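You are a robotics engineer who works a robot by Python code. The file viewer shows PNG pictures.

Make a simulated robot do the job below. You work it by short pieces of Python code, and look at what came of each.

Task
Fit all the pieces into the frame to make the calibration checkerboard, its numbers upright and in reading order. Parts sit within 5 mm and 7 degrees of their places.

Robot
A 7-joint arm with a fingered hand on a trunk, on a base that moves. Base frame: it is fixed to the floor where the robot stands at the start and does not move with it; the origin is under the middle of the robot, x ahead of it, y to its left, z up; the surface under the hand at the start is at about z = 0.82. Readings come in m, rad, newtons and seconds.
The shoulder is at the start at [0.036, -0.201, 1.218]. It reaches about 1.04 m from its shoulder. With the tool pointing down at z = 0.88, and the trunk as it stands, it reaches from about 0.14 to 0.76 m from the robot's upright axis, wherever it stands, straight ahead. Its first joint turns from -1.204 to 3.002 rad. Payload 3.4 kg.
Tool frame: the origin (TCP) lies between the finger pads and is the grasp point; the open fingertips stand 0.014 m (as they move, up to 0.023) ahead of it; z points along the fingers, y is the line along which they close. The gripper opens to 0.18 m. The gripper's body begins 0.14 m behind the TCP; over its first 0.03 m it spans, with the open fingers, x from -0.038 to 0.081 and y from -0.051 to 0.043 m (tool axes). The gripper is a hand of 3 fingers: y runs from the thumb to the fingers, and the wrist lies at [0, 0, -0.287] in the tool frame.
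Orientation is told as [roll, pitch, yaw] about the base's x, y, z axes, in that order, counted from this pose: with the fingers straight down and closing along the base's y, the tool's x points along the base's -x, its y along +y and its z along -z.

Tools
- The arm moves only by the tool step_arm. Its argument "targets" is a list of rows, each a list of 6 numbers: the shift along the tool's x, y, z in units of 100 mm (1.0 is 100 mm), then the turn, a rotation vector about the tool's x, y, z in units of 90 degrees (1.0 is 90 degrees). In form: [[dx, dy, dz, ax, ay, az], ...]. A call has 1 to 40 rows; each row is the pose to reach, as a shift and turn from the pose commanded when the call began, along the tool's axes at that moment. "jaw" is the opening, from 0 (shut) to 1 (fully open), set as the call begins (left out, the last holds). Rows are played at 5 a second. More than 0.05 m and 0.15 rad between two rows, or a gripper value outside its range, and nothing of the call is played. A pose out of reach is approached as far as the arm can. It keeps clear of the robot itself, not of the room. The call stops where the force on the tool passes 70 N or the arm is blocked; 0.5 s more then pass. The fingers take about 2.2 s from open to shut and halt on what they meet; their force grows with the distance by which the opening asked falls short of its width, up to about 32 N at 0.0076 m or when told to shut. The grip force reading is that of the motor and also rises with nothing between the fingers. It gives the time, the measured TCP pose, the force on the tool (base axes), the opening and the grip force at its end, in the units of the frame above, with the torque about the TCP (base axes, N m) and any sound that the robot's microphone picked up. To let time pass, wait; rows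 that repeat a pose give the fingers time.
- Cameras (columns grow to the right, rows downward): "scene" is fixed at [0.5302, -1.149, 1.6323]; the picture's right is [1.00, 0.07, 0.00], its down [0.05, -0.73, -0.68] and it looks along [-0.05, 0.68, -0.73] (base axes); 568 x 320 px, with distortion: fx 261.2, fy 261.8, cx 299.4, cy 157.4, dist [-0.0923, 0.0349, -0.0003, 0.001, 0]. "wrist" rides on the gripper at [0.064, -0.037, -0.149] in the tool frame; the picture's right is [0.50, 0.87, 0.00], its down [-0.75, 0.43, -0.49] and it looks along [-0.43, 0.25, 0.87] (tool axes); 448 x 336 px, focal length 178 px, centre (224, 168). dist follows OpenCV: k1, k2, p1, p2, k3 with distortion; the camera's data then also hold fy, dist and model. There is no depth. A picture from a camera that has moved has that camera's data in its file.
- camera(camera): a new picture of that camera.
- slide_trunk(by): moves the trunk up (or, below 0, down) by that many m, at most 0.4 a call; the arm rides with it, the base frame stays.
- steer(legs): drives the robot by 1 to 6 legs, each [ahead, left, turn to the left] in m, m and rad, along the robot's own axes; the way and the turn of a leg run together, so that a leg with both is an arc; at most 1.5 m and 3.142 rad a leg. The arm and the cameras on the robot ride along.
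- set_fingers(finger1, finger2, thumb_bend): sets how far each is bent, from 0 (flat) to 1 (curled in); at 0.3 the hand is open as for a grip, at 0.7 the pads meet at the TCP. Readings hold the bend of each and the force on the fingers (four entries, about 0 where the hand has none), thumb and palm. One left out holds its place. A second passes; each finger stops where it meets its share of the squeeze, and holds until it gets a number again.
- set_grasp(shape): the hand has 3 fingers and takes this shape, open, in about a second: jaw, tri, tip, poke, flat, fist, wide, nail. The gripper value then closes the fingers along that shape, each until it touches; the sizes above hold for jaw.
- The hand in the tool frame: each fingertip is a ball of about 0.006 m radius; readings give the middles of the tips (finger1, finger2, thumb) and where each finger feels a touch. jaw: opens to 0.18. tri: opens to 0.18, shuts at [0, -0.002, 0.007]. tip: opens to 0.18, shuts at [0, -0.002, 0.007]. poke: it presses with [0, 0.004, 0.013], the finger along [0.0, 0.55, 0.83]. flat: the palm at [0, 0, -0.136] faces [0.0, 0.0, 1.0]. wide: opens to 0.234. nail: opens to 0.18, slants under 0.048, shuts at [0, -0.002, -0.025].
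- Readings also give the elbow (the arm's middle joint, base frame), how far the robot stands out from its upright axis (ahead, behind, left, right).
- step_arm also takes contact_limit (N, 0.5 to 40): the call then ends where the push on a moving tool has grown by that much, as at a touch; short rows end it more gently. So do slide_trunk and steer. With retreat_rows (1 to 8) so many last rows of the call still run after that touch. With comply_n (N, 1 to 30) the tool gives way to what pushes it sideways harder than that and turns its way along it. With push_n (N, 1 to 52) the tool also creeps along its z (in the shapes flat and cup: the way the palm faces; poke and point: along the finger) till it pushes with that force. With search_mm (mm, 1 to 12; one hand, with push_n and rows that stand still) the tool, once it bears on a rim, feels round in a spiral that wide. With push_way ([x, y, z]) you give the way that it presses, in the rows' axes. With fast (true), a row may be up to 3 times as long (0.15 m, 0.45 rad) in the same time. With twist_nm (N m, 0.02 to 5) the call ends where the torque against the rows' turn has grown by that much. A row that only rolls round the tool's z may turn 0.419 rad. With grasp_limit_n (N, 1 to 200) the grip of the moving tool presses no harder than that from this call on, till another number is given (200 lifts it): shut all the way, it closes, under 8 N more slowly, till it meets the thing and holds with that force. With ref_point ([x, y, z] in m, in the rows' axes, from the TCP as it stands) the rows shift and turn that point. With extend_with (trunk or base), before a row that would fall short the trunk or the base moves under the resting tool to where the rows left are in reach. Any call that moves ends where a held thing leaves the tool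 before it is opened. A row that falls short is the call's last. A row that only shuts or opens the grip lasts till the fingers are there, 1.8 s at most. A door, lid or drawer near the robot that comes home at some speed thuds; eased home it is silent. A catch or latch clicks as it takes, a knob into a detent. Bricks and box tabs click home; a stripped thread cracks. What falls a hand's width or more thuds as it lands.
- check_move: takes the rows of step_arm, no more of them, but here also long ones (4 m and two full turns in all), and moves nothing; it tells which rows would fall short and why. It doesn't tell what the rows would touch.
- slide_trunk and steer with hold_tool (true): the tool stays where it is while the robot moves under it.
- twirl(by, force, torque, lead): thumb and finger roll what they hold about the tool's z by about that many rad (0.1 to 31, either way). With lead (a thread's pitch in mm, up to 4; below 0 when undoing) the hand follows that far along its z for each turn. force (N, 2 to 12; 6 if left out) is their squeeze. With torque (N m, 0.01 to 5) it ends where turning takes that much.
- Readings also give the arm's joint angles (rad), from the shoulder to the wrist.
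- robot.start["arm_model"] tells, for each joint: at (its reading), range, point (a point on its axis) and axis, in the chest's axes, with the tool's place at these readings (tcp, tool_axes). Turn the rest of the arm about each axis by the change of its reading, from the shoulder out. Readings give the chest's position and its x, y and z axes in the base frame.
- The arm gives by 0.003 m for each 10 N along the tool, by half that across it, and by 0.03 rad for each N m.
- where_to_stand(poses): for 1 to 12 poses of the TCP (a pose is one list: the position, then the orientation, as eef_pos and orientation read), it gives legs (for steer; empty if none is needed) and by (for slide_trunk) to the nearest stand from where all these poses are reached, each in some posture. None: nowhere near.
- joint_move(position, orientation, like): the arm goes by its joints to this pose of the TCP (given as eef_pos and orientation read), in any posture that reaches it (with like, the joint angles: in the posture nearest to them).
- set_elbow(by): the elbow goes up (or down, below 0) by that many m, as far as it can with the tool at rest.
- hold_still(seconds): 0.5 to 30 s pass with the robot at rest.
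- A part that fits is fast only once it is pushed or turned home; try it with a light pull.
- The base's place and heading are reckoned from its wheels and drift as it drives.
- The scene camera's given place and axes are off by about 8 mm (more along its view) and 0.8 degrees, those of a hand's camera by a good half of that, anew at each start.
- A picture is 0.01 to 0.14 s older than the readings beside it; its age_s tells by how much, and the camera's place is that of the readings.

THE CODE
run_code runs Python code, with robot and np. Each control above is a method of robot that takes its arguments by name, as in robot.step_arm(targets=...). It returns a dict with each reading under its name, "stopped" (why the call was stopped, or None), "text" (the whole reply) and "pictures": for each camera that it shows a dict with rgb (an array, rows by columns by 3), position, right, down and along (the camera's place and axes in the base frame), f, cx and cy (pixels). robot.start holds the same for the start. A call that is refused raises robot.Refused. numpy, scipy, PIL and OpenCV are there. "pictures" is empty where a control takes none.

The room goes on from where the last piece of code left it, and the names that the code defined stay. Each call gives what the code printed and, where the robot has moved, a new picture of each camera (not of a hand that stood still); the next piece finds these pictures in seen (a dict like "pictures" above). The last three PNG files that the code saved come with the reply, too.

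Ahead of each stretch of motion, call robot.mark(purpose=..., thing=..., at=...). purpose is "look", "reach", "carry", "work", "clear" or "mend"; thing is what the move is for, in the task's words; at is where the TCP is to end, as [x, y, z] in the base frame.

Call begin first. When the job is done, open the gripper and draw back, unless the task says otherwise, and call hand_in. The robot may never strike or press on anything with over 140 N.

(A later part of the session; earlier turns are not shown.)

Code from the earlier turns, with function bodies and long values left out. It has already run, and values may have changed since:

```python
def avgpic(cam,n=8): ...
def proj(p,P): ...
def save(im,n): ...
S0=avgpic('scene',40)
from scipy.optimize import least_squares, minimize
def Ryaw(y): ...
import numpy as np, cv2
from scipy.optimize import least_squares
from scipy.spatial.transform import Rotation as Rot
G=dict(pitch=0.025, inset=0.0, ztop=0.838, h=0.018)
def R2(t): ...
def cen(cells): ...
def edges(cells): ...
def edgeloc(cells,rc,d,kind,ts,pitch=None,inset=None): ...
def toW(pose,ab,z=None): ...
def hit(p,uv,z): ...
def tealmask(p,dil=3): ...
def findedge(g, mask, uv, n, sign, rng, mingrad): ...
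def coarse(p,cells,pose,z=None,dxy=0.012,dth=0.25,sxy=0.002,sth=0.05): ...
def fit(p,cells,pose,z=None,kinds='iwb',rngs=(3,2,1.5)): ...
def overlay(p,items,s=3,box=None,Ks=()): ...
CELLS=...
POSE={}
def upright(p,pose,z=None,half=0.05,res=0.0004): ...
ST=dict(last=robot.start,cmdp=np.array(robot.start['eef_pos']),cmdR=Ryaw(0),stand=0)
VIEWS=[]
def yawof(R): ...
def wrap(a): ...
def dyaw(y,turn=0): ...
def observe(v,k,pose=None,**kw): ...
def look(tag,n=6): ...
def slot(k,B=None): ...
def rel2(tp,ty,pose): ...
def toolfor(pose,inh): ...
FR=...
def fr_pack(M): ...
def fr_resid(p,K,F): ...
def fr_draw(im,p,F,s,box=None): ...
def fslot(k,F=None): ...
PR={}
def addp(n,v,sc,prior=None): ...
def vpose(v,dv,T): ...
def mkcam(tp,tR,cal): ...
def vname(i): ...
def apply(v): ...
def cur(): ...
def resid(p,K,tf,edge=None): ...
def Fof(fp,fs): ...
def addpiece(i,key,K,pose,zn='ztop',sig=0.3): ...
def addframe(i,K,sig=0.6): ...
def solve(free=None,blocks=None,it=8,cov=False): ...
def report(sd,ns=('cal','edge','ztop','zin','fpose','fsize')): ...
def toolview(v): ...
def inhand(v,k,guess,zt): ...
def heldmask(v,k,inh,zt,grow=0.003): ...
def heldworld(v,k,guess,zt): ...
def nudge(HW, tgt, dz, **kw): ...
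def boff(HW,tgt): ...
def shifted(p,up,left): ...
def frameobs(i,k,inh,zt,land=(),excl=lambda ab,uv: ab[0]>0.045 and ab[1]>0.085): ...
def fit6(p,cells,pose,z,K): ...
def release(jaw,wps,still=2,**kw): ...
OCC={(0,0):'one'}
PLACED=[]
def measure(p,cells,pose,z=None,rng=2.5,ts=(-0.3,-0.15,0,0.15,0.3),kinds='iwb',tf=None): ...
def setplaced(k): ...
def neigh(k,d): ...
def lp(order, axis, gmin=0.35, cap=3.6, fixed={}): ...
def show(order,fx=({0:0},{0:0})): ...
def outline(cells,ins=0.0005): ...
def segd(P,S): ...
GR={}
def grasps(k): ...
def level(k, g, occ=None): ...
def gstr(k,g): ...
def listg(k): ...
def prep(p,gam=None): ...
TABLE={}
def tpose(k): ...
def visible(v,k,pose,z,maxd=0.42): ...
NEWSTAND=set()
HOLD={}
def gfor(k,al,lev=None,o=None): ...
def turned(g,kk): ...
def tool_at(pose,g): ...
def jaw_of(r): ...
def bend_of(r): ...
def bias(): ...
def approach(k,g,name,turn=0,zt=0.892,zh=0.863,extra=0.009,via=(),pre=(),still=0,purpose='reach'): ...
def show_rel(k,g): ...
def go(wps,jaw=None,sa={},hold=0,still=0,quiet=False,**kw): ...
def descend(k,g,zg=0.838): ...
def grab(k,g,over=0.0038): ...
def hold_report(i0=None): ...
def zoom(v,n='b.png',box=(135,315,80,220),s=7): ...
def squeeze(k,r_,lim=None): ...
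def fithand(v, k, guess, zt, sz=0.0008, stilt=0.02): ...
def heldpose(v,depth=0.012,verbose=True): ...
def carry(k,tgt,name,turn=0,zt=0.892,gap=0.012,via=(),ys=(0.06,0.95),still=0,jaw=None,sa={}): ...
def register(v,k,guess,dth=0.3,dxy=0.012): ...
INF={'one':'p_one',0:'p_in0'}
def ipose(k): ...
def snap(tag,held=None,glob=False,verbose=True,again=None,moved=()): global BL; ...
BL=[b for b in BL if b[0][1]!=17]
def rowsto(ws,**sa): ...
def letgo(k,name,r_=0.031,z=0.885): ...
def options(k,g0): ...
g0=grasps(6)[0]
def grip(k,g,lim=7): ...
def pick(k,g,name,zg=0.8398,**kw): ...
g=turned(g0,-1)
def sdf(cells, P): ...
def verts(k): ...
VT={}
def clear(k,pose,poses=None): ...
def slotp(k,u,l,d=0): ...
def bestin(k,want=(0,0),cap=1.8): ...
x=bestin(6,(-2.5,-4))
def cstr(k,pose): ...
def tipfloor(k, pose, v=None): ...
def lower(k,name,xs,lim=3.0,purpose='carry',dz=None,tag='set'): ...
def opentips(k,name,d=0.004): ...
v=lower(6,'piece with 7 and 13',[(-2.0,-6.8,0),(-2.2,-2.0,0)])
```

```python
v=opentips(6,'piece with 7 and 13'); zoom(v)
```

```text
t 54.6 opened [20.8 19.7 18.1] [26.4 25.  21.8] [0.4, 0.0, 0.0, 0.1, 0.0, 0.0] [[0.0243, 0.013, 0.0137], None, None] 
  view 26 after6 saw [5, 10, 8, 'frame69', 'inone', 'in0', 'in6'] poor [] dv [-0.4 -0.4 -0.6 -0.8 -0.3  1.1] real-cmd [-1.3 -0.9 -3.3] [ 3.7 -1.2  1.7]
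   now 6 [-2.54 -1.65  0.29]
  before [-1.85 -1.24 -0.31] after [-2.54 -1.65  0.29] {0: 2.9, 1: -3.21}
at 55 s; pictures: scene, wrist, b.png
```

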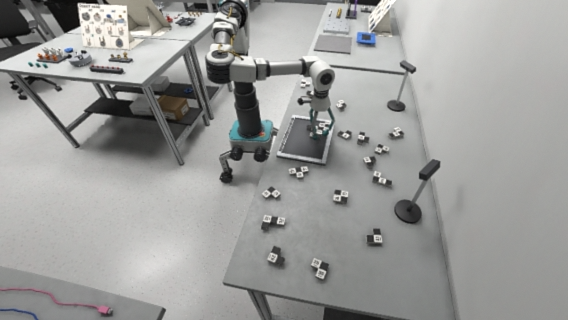

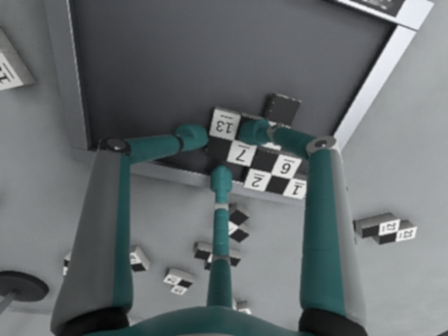

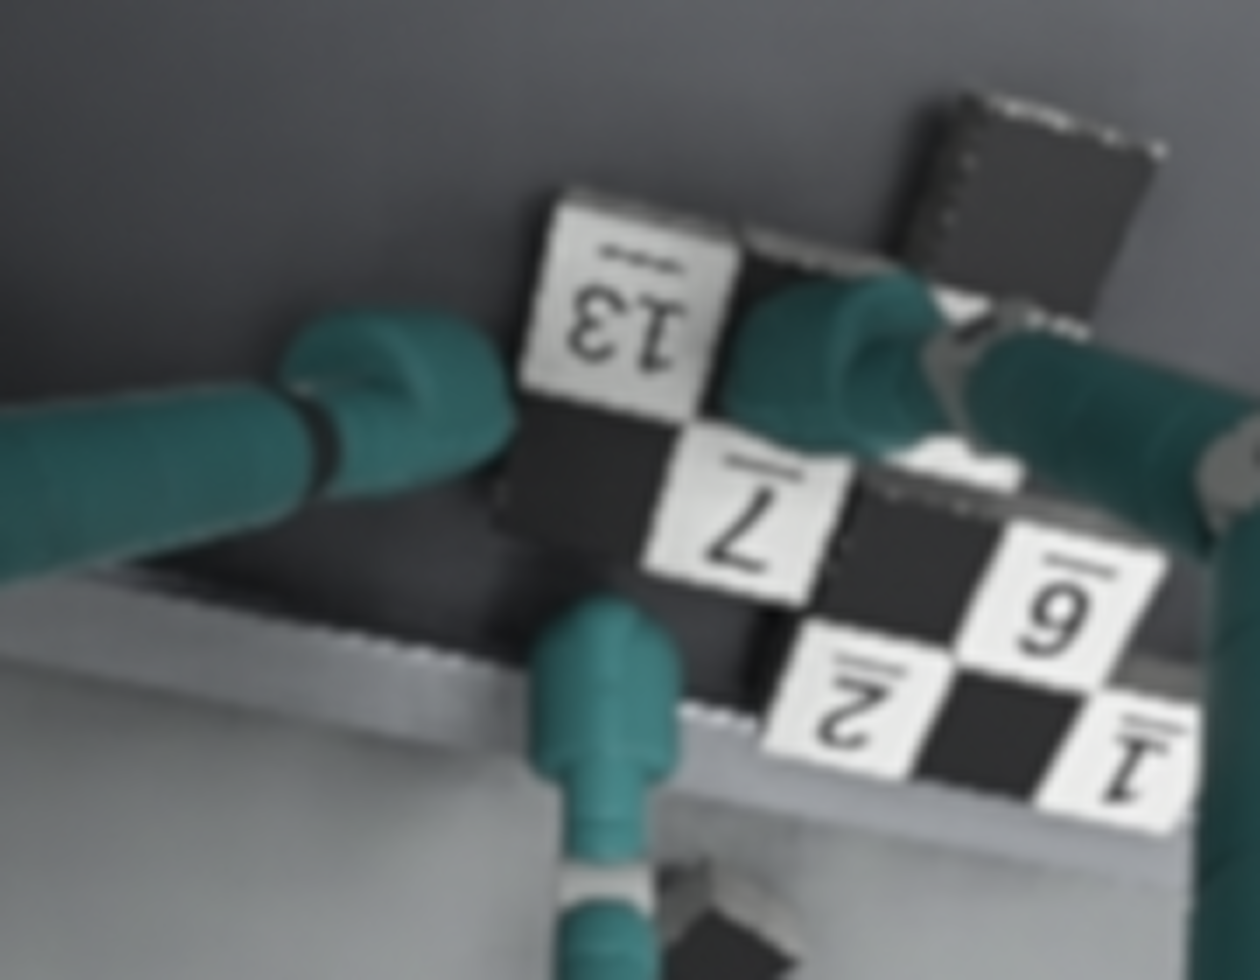

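```python
S2=avgpic('scene',20)
def scene_fit(S,keys):
    S=dict(S); prep(S); S['mask']=tealmask(S,1); base={k:np.array(S[k]) for k in ('position','right','down','along')}
    def cam(x):
        R=Rot.from_rotvec(x[3:]).as_matrix(); c=dict(S); c['position']=base['position']+x[:3]
        for k in ('right','down','along'): c[k]=R@base[k]
        return c
    x=SCAL.copy(); O=[]
    for k in keys:
        c=cam(x); ps,sc=coarse(c,CELLS[k],tpose(k),None,0.02 if not SCAL.any() else 0.005,0.0,0.001,0.05); ps,K,e=fit(c,CELLS[k],ps,rngs=(1.5,1.2))
        if K is not None: O.append((k,K)); print(k,np.round((ps-tpose(k))[:2]*1000,1),round(np.degrees(ps[2]-tpose(k)[2]),1),round(e,2),len(K['uv']))
    r=least_squares(lambda x:np.concatenate([resid(cam(x),K,lambda ab:toW(tpose(k),ab))/0.3 for k,K in O]+[x[:3]/0.01,x[3:]/0.012]),x,loss='soft_l1',x_scale=0.01)
    print(np.round(r.x*1000,1)); return cam(r.x),r.x
SCAL=np.zeros(6)
SC0,SCAL=scene_fit(S0,[5,7,8,9,10,11,12,15,3,4,2])
SC0,SCAL=scene_fit(S0,[5,7,8,9,10,11,12,15,3,4,2])
for k,xy in {13:(0.638,-0.58),14:(0.745,-0.742),16:(0.378,-0.587),17:(0.40,-0.708),18:(0.422,-0.828),19:(0.562,-0.855)}.items():
    ps,sc=coarse(SC0,CELLS[k],(xy[0],xy[1],0),None,0.014,np.pi,0.002,0.08); ps,K,e=fit(SC0,CELLS[k],ps,rngs=(1.5,1.2)); POSE[k]=ps; print(k,np.round(ps[:2],4),round(np.degrees(ps[2]),1),round(sc,2),round(e,2))
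save(np.hstack([upright(SC0,POSE[k]) for k in (13,14,16,17,18,19)]),'b.png')
for name,base_uv,head in (('stand1',(396.3,105.5),[(402,63),(414,70)]),('stand2',(408.2,210.8),[(422,174),(437,162)])):
    b=hit(SC0,base_uv,0.83); print(name,np.round(b,3),[[np.round(hit(SC0,h,z),3).tolist() for h in head] for z in (1.0,1.05,1.1)])
```

```text
5 [10.1 -7.4] 0.2 0.12 51
7 [ 9.4 -7. ] -1.9 0.15 54
8 [ 9.5 -5.9] 0.5 0.16 48
9 [10.1 -5.7] -0.8 0.2 58
10 [10.8 -5.3] -2.6 0.24 42
11 [10.2 -4. ] 0.3 0.2 43
12 [10.5 -4.2] 0.4 0.21 62
15 [11.4 -2.8] -0.2 0.22 61
3 [11.8 -7.1] 4.1 0.21 28
4 [ 11.5 -11.3] 0.0 0.25 44
2 [11.6 -9.3] -0.7 0.14 17
[-14.1  -1.7  -1.7   4.5  -3.9   0.2]
5 [-0.4  0.4] 0.1 0.12 50
7 [ 0.3 -0.1] -1.9 0.16 54
8 [-0.4 -0.5] 0.6 0.15 48
9 [-0.1  0. ] -0.9 0.21 57
10 [0.2 0.1] -2.6 0.25 42
11 [-0.2  0.5] 0.5 0.21 43
12 [ 0.2 -0.3] 0.5 0.21 62
15 [0.1 0.2] -0.0 0.21 60
3 [0.4 0.9] 3.9 0.21 28
4 [-0.1 -2.1] 0.2 0.24 44
2 [0.9 1.4] -1.1 0.12 16
[-14.3  -1.7  -1.7   4.5  -4.    0.2]
13 [ 0.6334 -0.5814] -97.8 0.25 0.24
14 [ 0.7414 -0.7375] -179.2 0.23 0.17
16 [ 0.3739 -0.5835] 49.9 0.29 0.19
17 [ 0.406  -0.7045] 175.1 0.21 0.23
18 [ 0.4226 -0.8249] -17.1 0.21 0.37
19 [ 0.5619 -0.8522] 70.0 0.3 0.23
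stand1 [0.955 0.017 0.83 ] [[[0.969, 0.16, 1.0], [1.015, 0.09, 1.0]], [[0.933, 0.056, 1.05], [0.976, -0.008, 1.05]], [[0.897, -0.048, 1.1], [0.936, -0.107, 1.1]]]
stand2 [ 0.877 -0.631  0.83 ] [[[0.875, -0.601, 1.0], [0.94, -0.544, 1.0]], [[0.846, -0.644, 1.05], [0.906, -0.592, 1.05]], [[0.818, -0.688, 1.1], [0.873, -0.641, 1.1]]]
at 55 s; pictures: b.png
```

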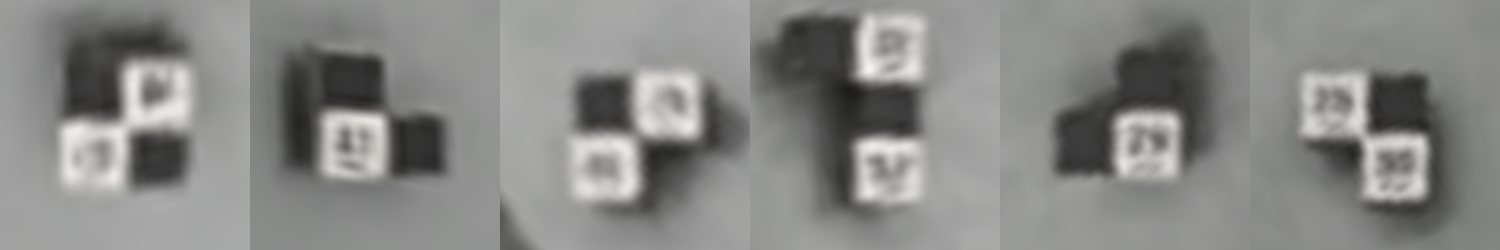

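```python
CELLS.update({16:[(3,0),(3,1),(4,0)],17:[(4,1),(4,2),(5,2),(6,2)],13:[(5,0),(5,1),(6,0),(6,1)]})
for k in (13,16,17): GR.pop(k,None); VT.pop(k,None)
ALL=[0,1,2,3,4,5,6,7,8,9,10,11,12,13,14,15,16,17,18,19]; print(len({rc for k in ALL+['one'] for rc in CELLS[k]}))
for k,xy in {13:(0.6334,-0.5814),16:(0.3739,-0.5835),17:(0.406,-0.7045)}.items():
    ps,sc=coarse(SC0,CELLS[k],(xy[0],xy[1],0),None,0.014,np.pi,0.002,0.08); ps,K,e=fit(SC0,CELLS[k],ps,rngs=(1.5,1.2)); POSE[k]=ps; print(k,np.round(ps[:2],4),round(np.degrees(ps[2]),1),round(sc,2),round(e,2))
im=overlay(SC0,[],8)
for b in ((0.877,-0.631),(0.955,0.017)):
    for z in np.arange(0.85,1.16,0.05):
        uv=(proj(SC0,np.array([b[0],b[1],z]))+0.5)*8; cv2.circle(im,(int(uv[0]),int(uv[1])),3,(255,0,0),-1); cv2.putText(im,'%.2f'%z,(int(uv[0])+8,int(uv[1])),0,0.5,(255,0,0),1)
save(np.hstack([im[150*8:230*8,385*8:455*8],im[45*8:125*8,375*8:445*8]]),'a.png')
listg(14); options(14,grasps(14)[0])
```

```text
70
13 [ 0.6334 -0.5814] 82.2 0.26 0.24
16 [ 0.3739 -0.5835] 50.0 0.29 0.19
17 [ 0.3932 -0.7032] 173.9 0.22 0.19
14 al 45 o [-6.  6.] r [20.  20.  20.8] ob [15. 15.  5.] cd 20 m 6 q 1.6 lev [0, 1, 2]
14 al 60 o [-8.  1.] r [20.  24.4 19.6] ob [30.  0.  5.] cd 12 m 4 q 3.7 lev [0, 1, 2]
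14 al 30 o [-1.  8.] r [24.4 20.  19.6] ob [ 0. 30.  5.] cd 12 m 4 q 3.7 lev [0, 1, 2]
 kk -1 pick yaw 106 place yaw -84 turn1 131 turn2 170
 kk 0 pick yaw -134 place yaw 36 turn1 -109 turn2 170
 kk 1 pick yaw -14 place yaw 156 turn1 11 turn2 170
at 55 s; pictures: a.png
```

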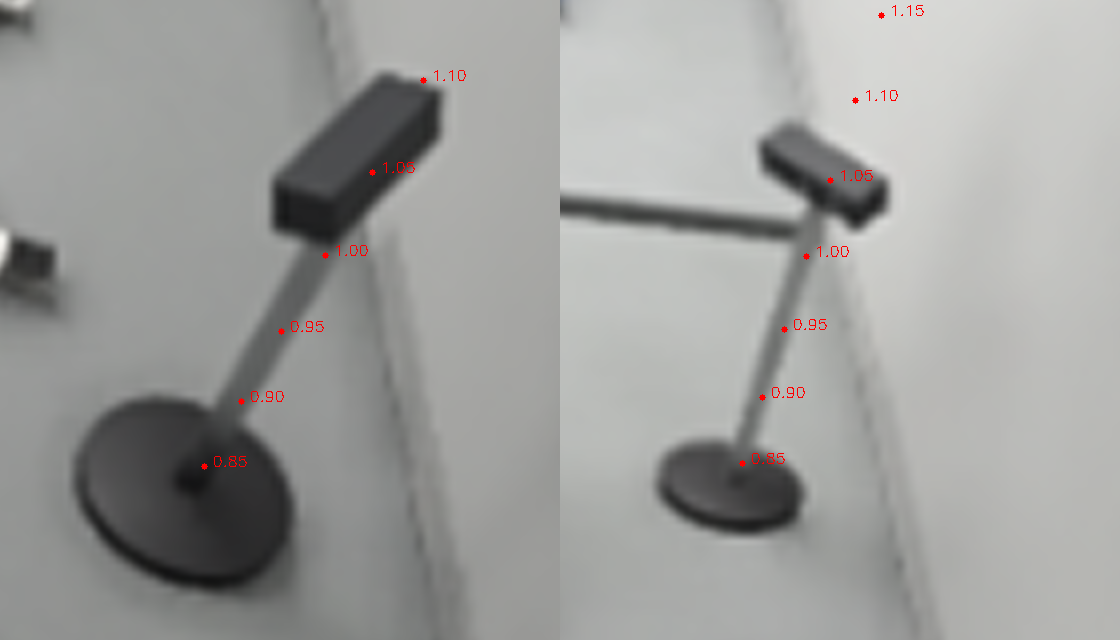

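```python
g=turned(grasps(14)[0],1); c=ST['cmdp'].copy()
robot.mark(purpose='clear',thing='piece with 7 and 13',at=[0.58,-0.22,0.93])
r=go([(c[0],c[1],0.89),(0.58,-0.22,0.935,dyaw(np.radians(-14)))],jaw=jaw_of(0.03),blend=0.02,yawspan=(0.25,1))
v=snap('beforeC')
def drive(legs,name,at,purpose='reach'):
    robot.mark(purpose=purpose,thing=name,at=at); r0=ST['last']; b=ST['cmdp']-np.array(r0['eef_pos']); y0=yawof(ST['cmdR'])
    r=robot.steer(legs=legs); ST['last']=r; ST['cmdp']=np.array(r['eef_pos'])+b; ST['cmdR']=Ryaw(y0+r['robot x, y, heading'][2]-r0['robot x, y, heading'][2])
    s=ST['stand']; ST['stand']=s+1; addp('T%d'%(s+1),PR['T%d'%s],[1e-3,1e-3,0.003],(PR['T%d'%s],[0.01,0.01,0.02])); NEWSTAND.clear(); NEWSTAND.add('T%d'%(s+1))
    print('t',r['time_s'],'stop',r['stopped'],'pos',r['eef_pos'],'ori',r['orientation'],'base',r['robot x, y, heading'],'chest',r['chest position']); return r
r=drive([[-0.027,-0.582,0.0]],'piece with 11',[0.553,-0.80,0.935])
v=look('standC'); apply(v); prep(v); v['mask0']=v['mask'].copy()
for k in (13,14,16,17,18,19,11,12,15):
    if visible(v,k,tpose(k),0.835,0.55):
        ps,K,e,sc=observe(v,k,tpose(k),dxy=0.014,dth=0.15); print(k,np.round((ps-tpose(k))[:2]*1000,1),round(np.degrees(ps[2]-tpose(k)[2]),1),round(e,2),round(sc,2))
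save(overlay(v,[],3),'a.png')
```

```text
t 55.8 rows 4 stop None pos [0.5764, -0.2207, 0.9317] ori [0.004, 0.001, -0.246] F [0.7, 0.3, 0.7] ff [0.0, 0.0, 0.0, 0.0, 0.0, 0.1] q [1.386, 1.347, -1.292, 1.859, 1.532, -1.632, -0.826] 
  view 27 beforeC saw [3, 9, 10, 8, 'frame85', 'in0', 'in1', 'in6'] poor [] dv [ 0.5 -0.6 -0.6 -2.5  0.3  0.8] real-cmd [-2.3 -1.8 -3.6] [ 1.8 -0.2 -0.2]
t 59.5 stop None pos [0.5524, -0.8096, 0.9322] ori [0.004, -0.001, -0.248] base [0.04, -0.3176, -0.007] chest [0.0625, -0.3252, 1.2209]
17 [-0.7 -6.3] -0.5 0.15 0.3
18 [-2.2 -7.2] -1.0 0.07 0.08
at 60 s; pictures: scene, wrist, a.png
```

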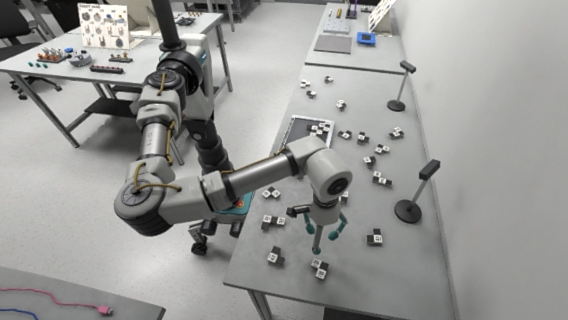

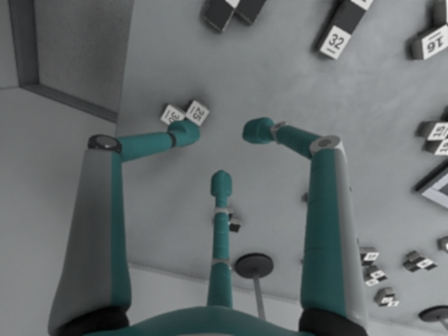

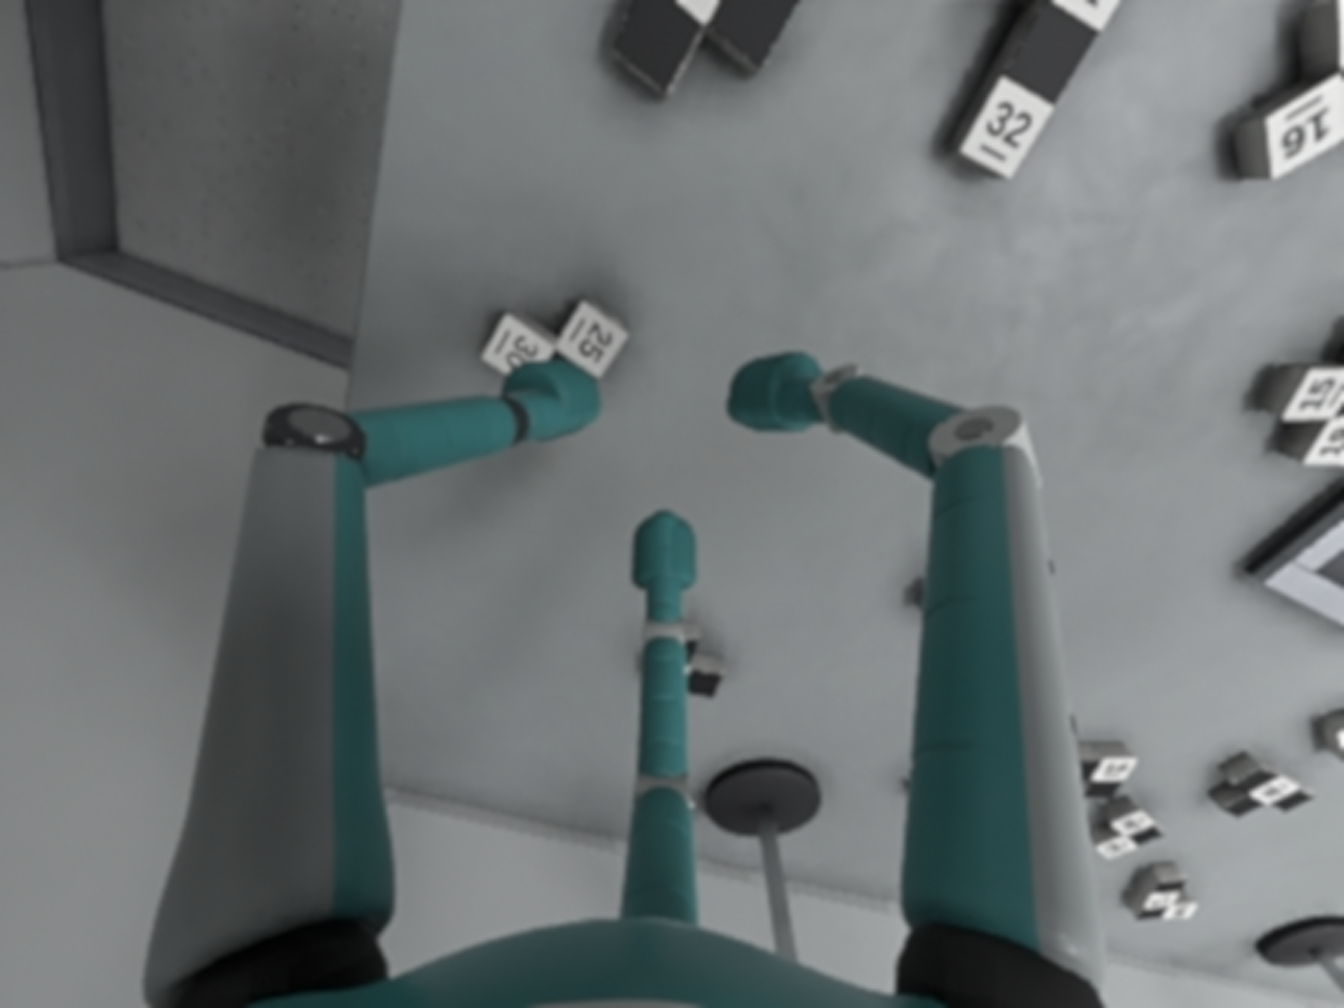

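```python
for k in (13,14,16,17,18,19): addp('p_%s'%k,POSE[k],[1e-3,1e-3,0.02],(POSE[k],[0.0015,0.0015,0.04])); TABLE[k]='p_%s'%k
PR['T2'][:2]+=[0.001,0.0065]; apply(v)
i=len(VIEWS)-1
for k in (17,19,9):
    ps,K,e,sc=observe(v,k,tpose(k),dxy=0.006,dth=0.06); print(k,np.round((ps-tpose(k))[:2]*1000,1),round(e,2),round(sc,2),None if K is None else len(K['uv']))
    if K is not None and e<0.3: addpiece(i,k,K,ps)
sd=solve(); report(sd,('T2',))
def w2c(p):
    v=VIEWS[-1]; d=np.asarray(p,float)-v['P'][:len(p)]; d[:2]=R2(-PR['T%d'%v['stand']][2])@d[:2]; return v['cmdp'][:len(p)]+d
def wyaw(y,turn=0): v=VIEWS[-1]; return wrap(y-cur()[1]+yawof(v['cmdR'])-yawof(ST['cmdR']))+2*np.pi*turn
def fl(a): return [round(float(x),4) for x in a]
def approach(k,g,name,turn=0,zt=0.892,zh=0.863,extra=0.009,via=(),up=False,purpose='reach',ys=(0,0.95)):
    t=tool_at(tpose(k),g); c=ST['cmdp']; x,y=w2c(t[:2]); dzb=bias()[2]
    robot.mark(purpose=purpose,thing=name,at=fl([x,y,0.84]))
    wps=([(c[0],c[1],zt)] if up else [])+[tuple(p) for p in via]+[(x,y,zt),(x,y,zh+dzb,wyaw(t[2],turn))]
    r=go(wps,jaw=jaw_of(g['rr'].max()+extra),blend=0.03,yawspan=(0.08,0.95) if up else ys)
    v=snap('hover%s'%k); show_rel(k,g); return v
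def carry(k,tgt,name,turn=0,zt=0.892,gap=0.010,via=(),ys=(0.06,0.95)):
    t=toolfor(tgt,HOLD['inh']); c=ST['cmdp']; x,y=w2c(t[:2]); zh=PR['zin'][0]+gap+0.015-HOLD['zt']+0.003
    robot.mark(purpose='carry',thing=name,at=fl([x,y,0.859]))
    r=go([(c[0],c[1],zt)]+[tuple(p) for p in via]+[(x,y,zt),(x,y,zh,wyaw(t[2],turn))],blend=0.035,yawspan=ys)
    v=snap('carry%s'%k,held=k); heldpose(v); print('  gaps',cstr(k,HOLD['HW'])); return v
v=pick(14,g,'piece with 11'); zoom(v); report(v['sd'],('T2',))
```

```text
17 [0.3 0.2] 0.15 0.31 28
19 [-1.4 -1.4] 0.13 0.21 28
9 [ 5.3 -2.1] 0.19 0.24 52
T2 [-3.56, 7.56, 9.4] +- [1.54, 1.29, 2.83]
t 62.4 rows 8 stop None pos [0.7481, -0.7535, 0.8642] ori [0.0, 0.001, -0.256] F [1.1, 0.3, 0.4] ff [0.0, 0.1, 0.1, 0.0, 0.0, 0.0] q [1.408, 0.756, -1.342, 1.084, 1.393, -1.566, -1.009] 
  view 29 hover14 saw [12, 13, 14] poor [] dv [-0.6 -0.7 -0.2 -0.3 -0.6  0.8] real-cmd [-0.6  7.5 -1.3] [ 1.2 -1.4 14.8]
  tool off grasp pose mm [ 0.8 -1.2] deg 0.6 z 0.8642
t 63.5 rows 4 stop None pos [0.7452, -0.7531, 0.8397] ori [0.003, 0.001, -0.265] F [0.4, -0.1, 0.0] ff [0.0, 0.0, 0.1, 0.0, 0.0, 0.0] q [1.37, 0.75, -1.34, 1.075, 1.381, -1.531, -1.002] 
  view 30 down14 saw [12, 14] poor [] dv [ 0.5 -0.2 -0.  -0.7  0.2  0.2] real-cmd [-1.9  7.1 -1.9] [ 3.1 -0.3 16.6]
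  tool off grasp pose mm [-1.3 -0.4] deg 0.1 z 0.8393
t 64.7 grip 6.8 [7.3, 6.5, 0.1, 0.0, 6.8, 0.1] open 0.0278 tips [[0.0179, 0.0103, 0.0064], [-0.0176, 0.0102, 0.0065], [0.0006, -0.0176, 0.0073]] touch [[0.0142, 0.0077, 0.0067], [-0.0129, 0.0091, 0.0068], [0.001, -0.014, 0.0073]] r [20.7 20.3 17.6] F [1.1, -0.5, -0.3]
  view 31 grip14 saw [12] poor [] dv [ 0.2 -0.2 -0.1 -0.2  0.1 -0.4] real-cmd [-2.3  7.  -1.9] [ 3.6 -0.4 16. ]
  in hand [-7.53  5.56] -162.05 e 0.093 | 6dof [-7.57  5.53 -4.21] [-1.6205e+02 -2.6000e-01 -1.5000e-01] 0.087 zt -4.3 n 27 moved [-1.4  0.6  3.1]
  held [-7.53  5.56 -4.32] [-162.03, -0.44, -0.16] touch res [0.18 0.27] e 0.08 | off slot (up,left,deg) [ 284.43 -529.39 -167.43] bottom over tops [-24.1 -23.8] tips [-18.  -18.1 -18.9]
T2 [-3.55, 7.56, 9.38] +- [0.09, 0.05, 0.21]
at 65 s; pictures: scene, wrist, b.png
```

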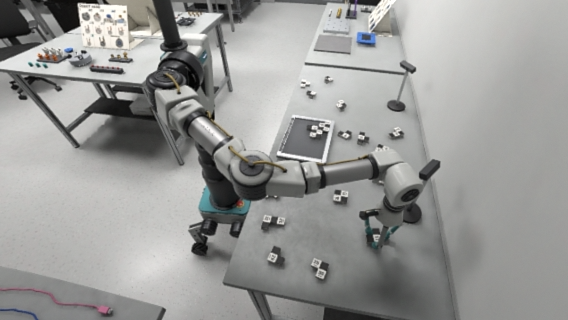

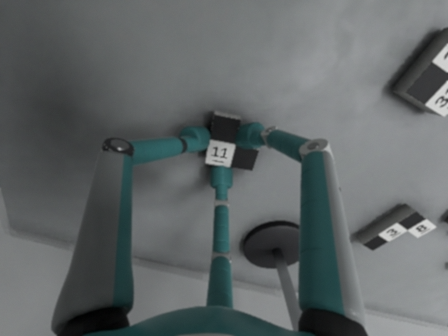

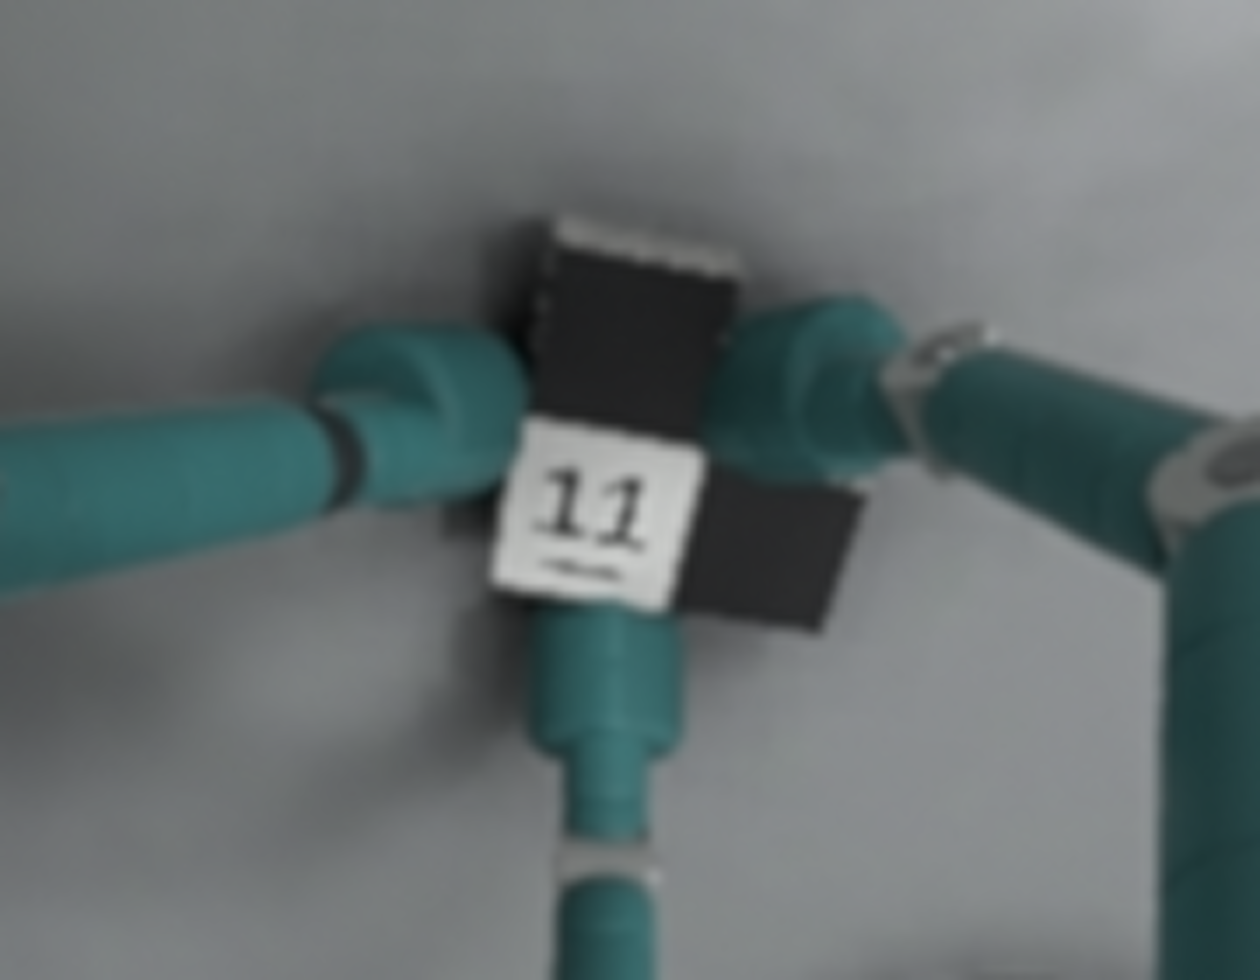

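```python
v=carry(14,slotp(14,-1.5,1.5),'piece with 11',ys=(0.08,0.96))
i=len(VIEWS)-1
for _ in range(2): v=snap('carry14',held=14,again=i,glob=True)
report(v['sd'],('T2','cal','zin','fsize')); heldpose(v); print(cstr(14,HOLD['HW']))
for k in PLACED: print(k,boff(ipose(k),fslot(k)))
def showall(v,n='a.png',s=4,box=(0,448,0,260)):
    im=overlay(v,[(CELLS[k],ipose(k),PR['zin'][0]) for k in ['one']+PLACED],s); fr_draw(im,v,FR,s); save(im[box[2]*s:box[3]*s,box[0]*s:box[1]*s],n)
showall(v)
```

```text
t 71.5 rows 28 stop None pos [0.54, -0.1667, 0.8753] ori [-0.008, -0.003, 2.65] F [-0.4, 0.0, 0.6] ff [7.5, 5.4, 0.0, 0.0, 5.8, 0.1] q [1.454, 0.098, -1.546, 1.737, 1.403, -1.6, -2.59] 
  view 32 carry14 saw [3, 'frame115', 'inone', 'in0'] poor [('in1', 9)] dv [ 0.5 -0.2  0.  -3.1  2.7  0.6] real-cmd [-10.4   4.7  -1.4] [4.3 3.1 8.3]
   now 0 [ 1.28  0.89 -1.96]
  held [-7.47  5.21 -4.38] [-161.73, -0.08, 1.11] touch res [ 0.36 -0.33] e 0.08 | off slot (up,left,deg) [-4.17  0.87 -0.12] bottom over tops [10.9 12.1] tips [17.5 17.4 16.6]
  gaps {'L': 0.42, 'one': 5.75, 0: 0.14, 1: 7.74}
  view 32 carry14 saw [3, 'frame115', 'inone', 'in0', 'in1'] poor [] dv [ 0.3  0.1  0.  -2.5  2.2  0.9] real-cmd [-10.4   4.6  -1.4] [4.9 2.6 8.2]
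   now 1 [-3.51 -1.92  0.07]
  view 32 carry14 saw [3, 'frame115', 'inone', 'in0', 'in1'] poor [] dv [ 0.3  0.1  0.  -2.5  2.2  0.9] real-cmd [-10.4   4.6  -1.4] [4.9 2.6 8.2]
T2 [-3.43, 7.2, 8.97] +- [0.6, 0.54, 1.32]
cal [-0.71, 3.29, -6.54, -1.26, 0.88, 1.53, -0.62] +- [0.27, 0.22, 0.64, 0.59, 0.56, 0.67, 1.25]
zin [843.86] +- [0.59]
fsize [251.6, 176.64, 835.24, 17.23, 0.13] +- [2.88, 0.19, 0.61, 0.14, 2.87]
  held [-7.47  5.18 -4.4 ] [-161.73, -0.08, 1.09] touch res [ 0.37 -0.36] e 0.08 | off slot (up,left,deg) [-4.18  0.83 -0.13] bottom over tops [10.9 12.1] tips [17.5 17.4 16.6]
{'L': 0.42, 'one': 5.7, 0: 0.14, 1: 3.72}
0 [ 1.25  0.85 -1.94]
1 [-3.52 -1.92  0.07]
6 [-2.5  -1.65  0.34]
at 71 s; pictures: scene, wrist, a.png
```

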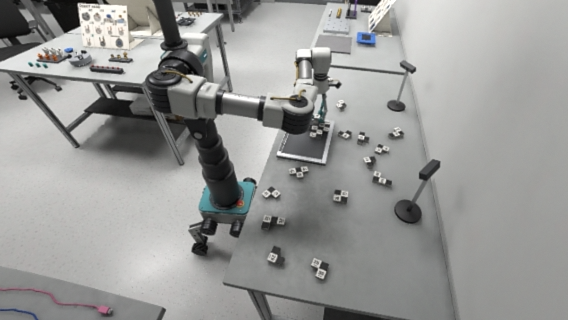

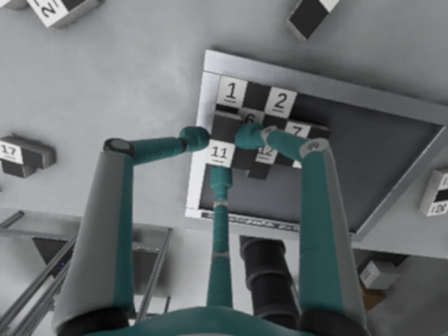

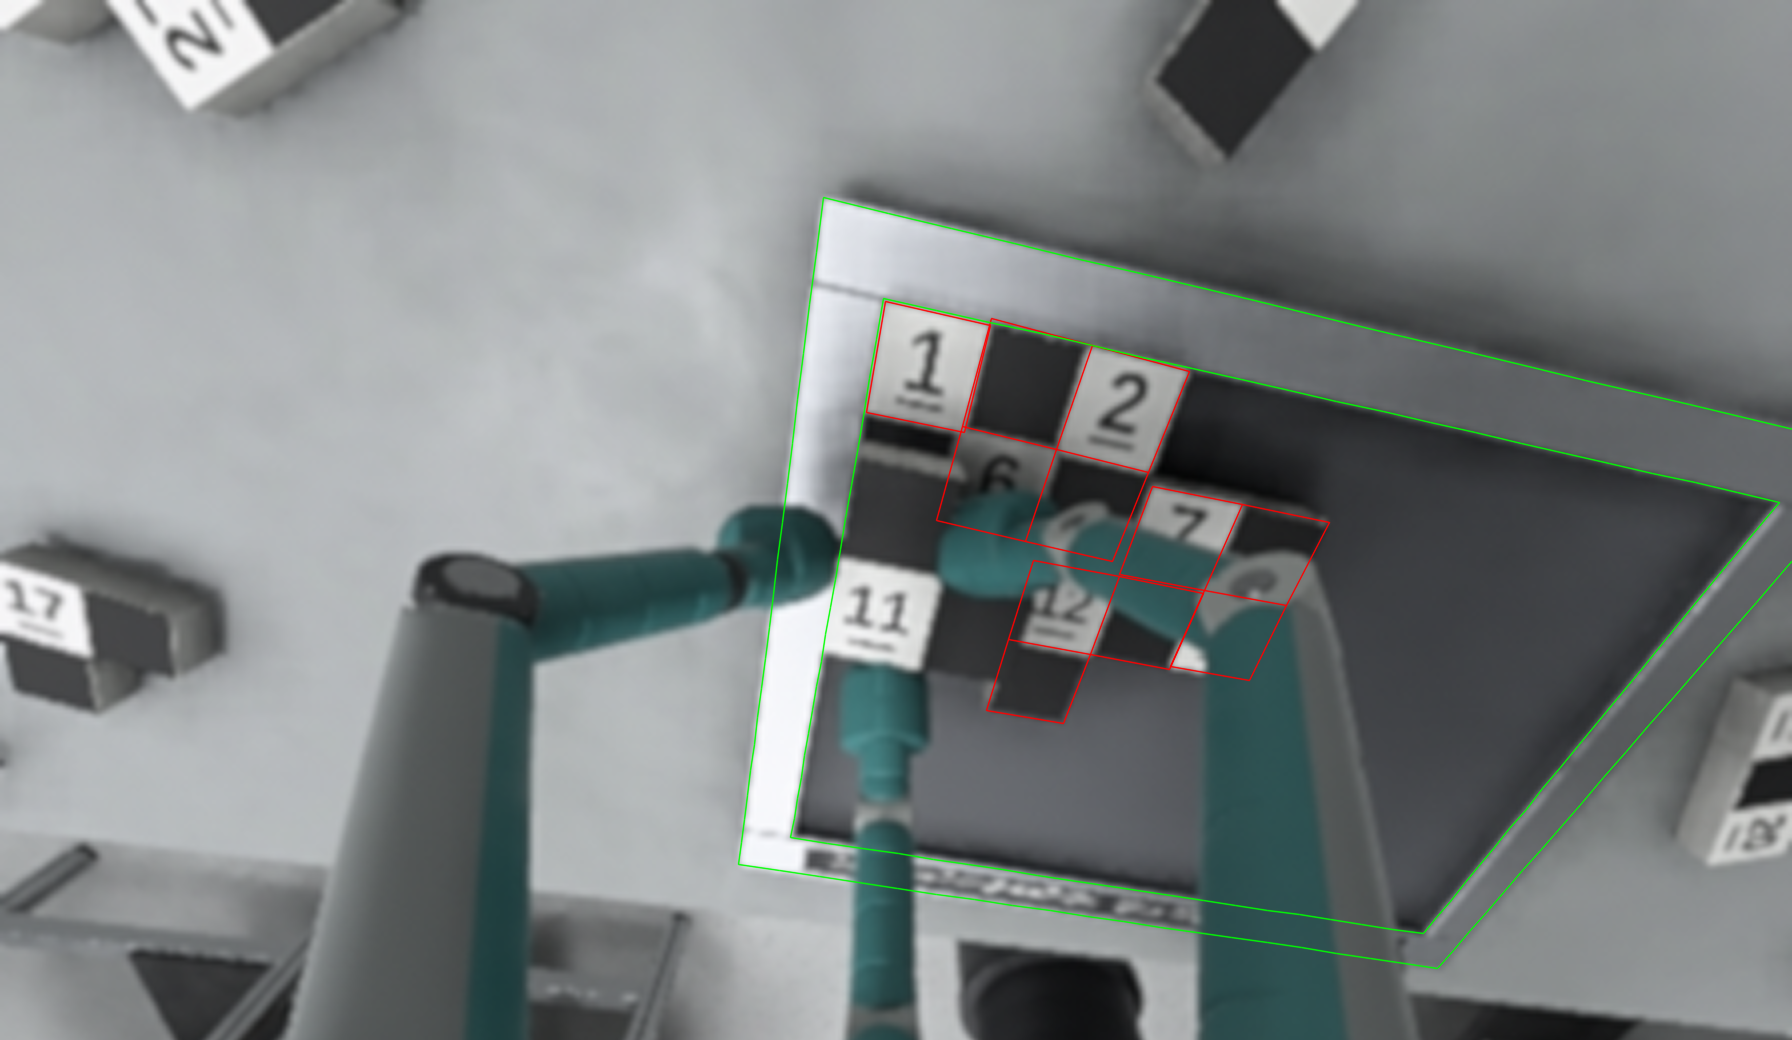

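```python
print([n for n in PR if n.startswith('p_in0')],[boff(PR[n],fslot(0)) for n in PR if n.startswith('p_in0')])
old=[n for n in PR if n.startswith('p_in0')][-2]
ps,K,e=fit(v,CELLS[0],PR[old],PR['zin'][0],rngs=(2,)); zin=PR['zin'][0]
print(len(K['uv'])); 
for a,b_,c_,d_,w_ in zip(K['rcf'],K['kind'],resid(v,K,lambda ab:toW(PR[old],ab,zin)),resid(v,K,lambda ab:toW(ipose(0),ab,zin)),K['w']): print(a,b_,round(c_,2),round(d_,2),round(w_,2))
im=overlay(v,[(CELLS[0],PR[old],zin),(CELLS['one'],ipose('one'),zin)],12,(195,315,60,160),[K]); save(im,'a.png')
```

```text
['p_in0', 'p_in0_1', 'p_in0_2', 'p_in0_5'] [array([-0.04,  0.32, -1.72]), array([ 0.5 ,  0.4 , -1.37]), array([ 1.01,  0.34, -0.43]), array([ 1.25,  0.85, -1.94])]
25
[-0.5  1.3] b 0.51 0.24 0.62
[-0.5   1.15] b 0.5 0.09 0.73
[-0.5  1. ] b 0.78 0.16 0.92
[-0.5   0.85] b 0.82 0.06 0.96
[-0.5  0.7] b 0.89 0.06 0.91
[0.5 1.7] i 0.03 0.13 1.0
[0.5  1.85] i 0.15 0.14 1.0
[0.5 2. ] i 0.2 0.1 1.0
[0.5  2.15] i 0.1 -0.1 1.0
[0.5 2.3] i 0.1 -0.21 1.0
[-0.5  2.3] w -0.22 0.11 1.0
[-0.5   2.15] w -0.2 0.02 1.0
[-0.5  2. ] w -0.25 -0.14 1.0
[-0.5   1.85] w -0.19 -0.19 1.0
[-0.5  1.7] w -0.16 -0.28 1.0
[0.3 2.5] w -0.12 0.23 1.0
[0.15 2.5 ] w -0.28 -0.01 1.0
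[0.  2.5] w -0.13 0.04 1.0
[-0.15  2.5 ] w -0.1 -0.02 1.0
[-0.3  2.5] w -0.17 -0.19 1.0
[-0.3  1.5] i 0.33 0.34 1.0
[-0.15  1.5 ] i 0.15 0.06 1.0
[0.  1.5] i 0.22 0.04 1.0
[0.15 1.5 ] i 0.23 -0.05 1.0
[0.3 1.5] i 0.26 -0.11 1.0
at 71 s; pictures: a.png
```

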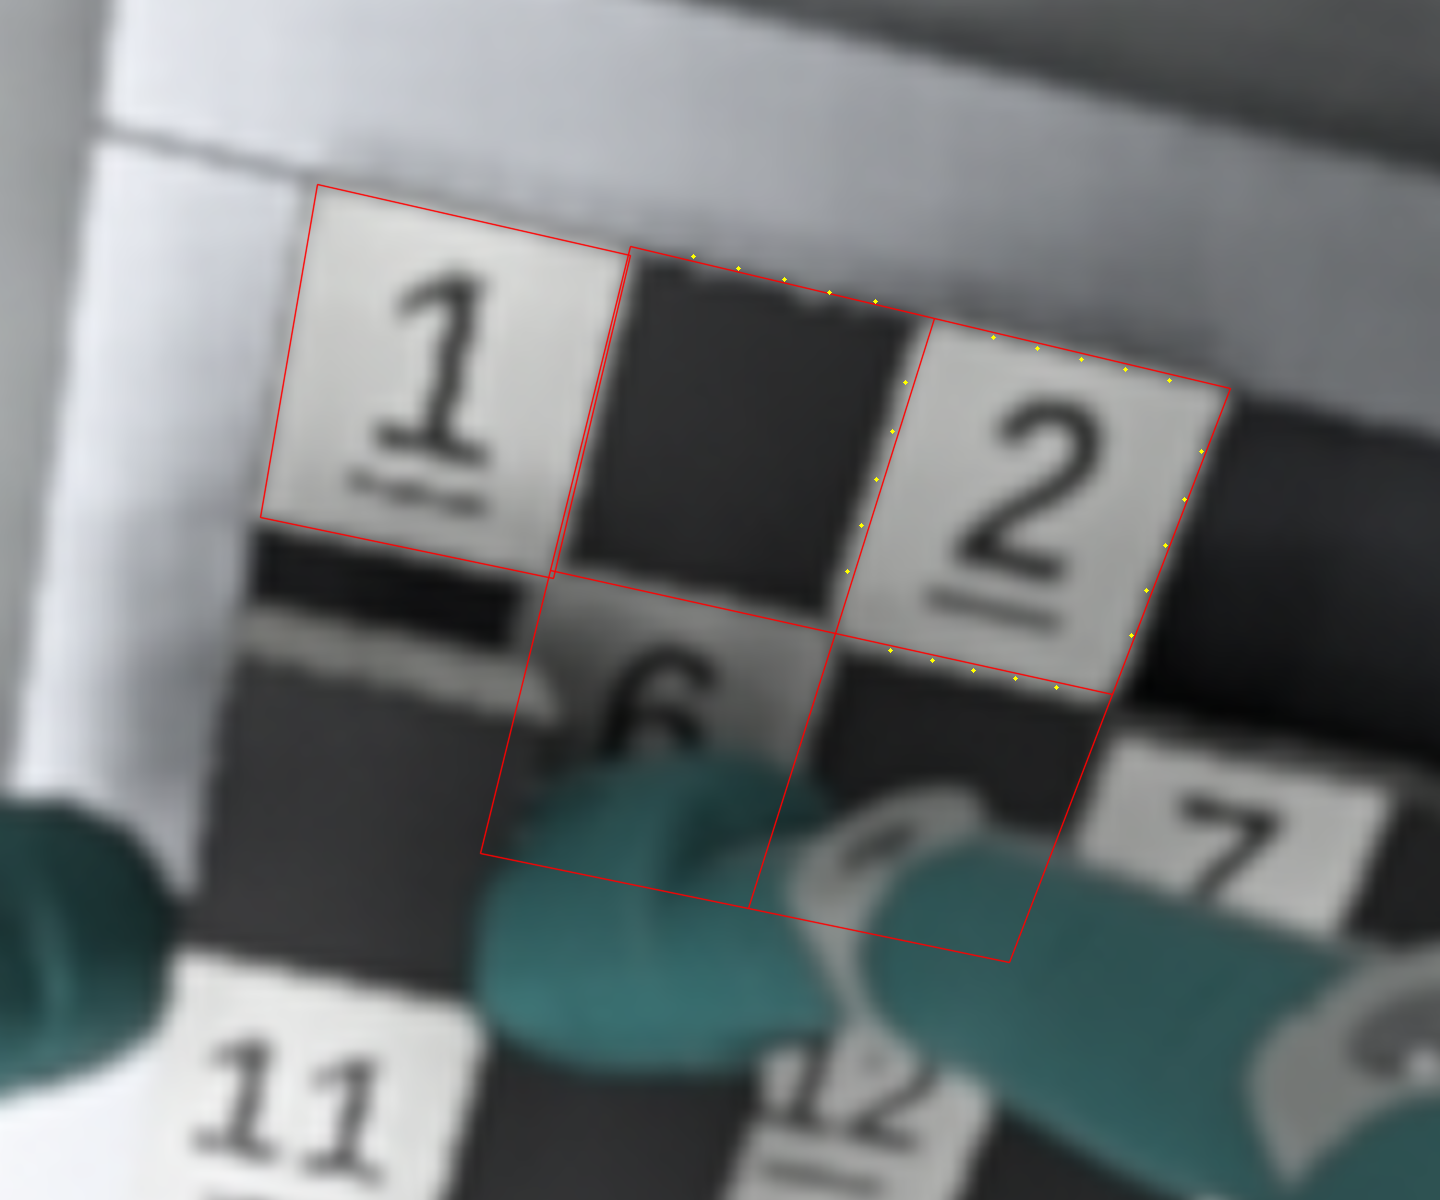

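```python
def measure(p,cells,pose,z=None,rng=2.5,ts=(-0.3,-0.15,0,0.15,0.3),kinds='iwb',tf=None):
    prep(p); out=[]; inframe=z is not None and abs(z-PR['zin'][0])<0.002 and p['position'][2]>0.5
    f=(lambda ab: toW(pose,ab,z)) if tf is None else tf
    for rc,d,kind in edges(cells):
        if kind not in kinds: continue
        nb=(rc[0]+d[0],rc[1]+d[1])
        if inframe and kind=='b' and nb in OCC: continue
        ab,nl=edgeloc(cells,rc,d,kind,np.array(ts),inset=0.0003); tl=np.array([-nl[1],nl[0]]); W_=f(ab)
        uv=proj(p,W_); T=proj(p,f(ab+tl*0.002))-uv; N=proj(p,f(ab+nl*0.002))-uv; D=proj(p,W_-[0,0,0.015])-uv
        for k in range(len(ts)):
            n=np.array([-T[k,1],T[k,0]]); n/=np.linalg.norm(n)+1e-12
            if n@N[k]<0: n=-n
            side=D[k]@n; wt=1.0
            if kind!='i' and 0.1<side<3.0 and not (inframe and nb in OCC): wt=0.15 if kind=='b' else 0.5
            if inframe and kind=='b': wt*=0.5
            r=findedge(p['g'],p['mask'],uv[k],n,1 if kind=='b' else -1,rng,0.012)
            if r is None: continue
            q,gr,vin,vout=r
            if kind=='w' and vin<(0.2 if vout<0.3*vin else 0.3): continue
            if kind=='i' and (vin<0.14 or vout>0.3*vin): continue
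            if kind=='b' and vin>0.16: continue
            out.append((rc,d,kind,ts[k],q,min(gr,0.12)*wt))
    return out
INF[0]=old
v=snap('carry14',held=14,again=i,glob=True); heldpose(v)
for k in PLACED: print(k,boff(ipose(k),fslot(k)))
print(cstr(14,slotp(14,-2.5,1.6)),cstr(14,slotp(14,1.0,-0.4)))
v=lower(14,'piece with 11',[(-2.5,1.7,0),(1.0,-0.4,0)]); zoom(v)
```

```text
view 32 carry14 saw [3, 'frame115', 'inone', 'in0', 'in1'] poor [] dv [ 0.3  0.   0.1 -2.2  1.9  0.7] real-cmd [-10.3   4.6  -1.3] [5.2 2.4 8. ]
  held [-7.47  5.17 -4.39] [-161.73, -0.09, 1.11] touch res [ 0.38 -0.36] e 0.08 | off slot (up,left,deg) [-4.13  0.77 -0.14] bottom over tops [11.  12.2] tips [17.6 17.5 16.7]
0 [ 1.01  0.36 -0.44]
1 [-3.47 -1.96 -0.14]
6 [-2.51 -1.64  0.34]
{'L': -0.29, 'one': 4.06, 0: 2.05, 1: 4.56} {'L': 1.71, 'one': 0.56, 0: 0.05, 1: 2.57}
  sink [25.8 16.9 31.8 24.1]
t 73.9 rows 9 stop None pos [0.5453, -0.1657, 0.8585] ori [-0.008, -0.003, 2.655] F [-1.6, 0.6, 0.5] ff [7.5, 4.1, 0.0, 0.1, 4.7, 0.1] q [1.433, 0.094, -1.564, 1.71, 1.381, -1.58, -2.618] 
  view 33 set14 saw ['frame112', 'inone', 'in0', 'in1'] poor [] dv [-0.2 -0.4  1.  -1.1  2.3  2.7] real-cmd [-10.2   6.5   0. ] [ 7.1  2.3 13.6]
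  held [-7.49  4.74 -3.46] [-161.69, 0.75, 5.27] touch res [0.37 1.19] e 0.18 | off slot (up,left,deg) [0.92 1.08 0.4 ] bottom over tops [-5.3 -0.1] tips [2.1 2.  0.2]
  gaps {'L': 0.03, 'one': 0.65, 0: 0.89, 1: 3.95}
at 74 s; pictures: scene, wrist, b.png
```

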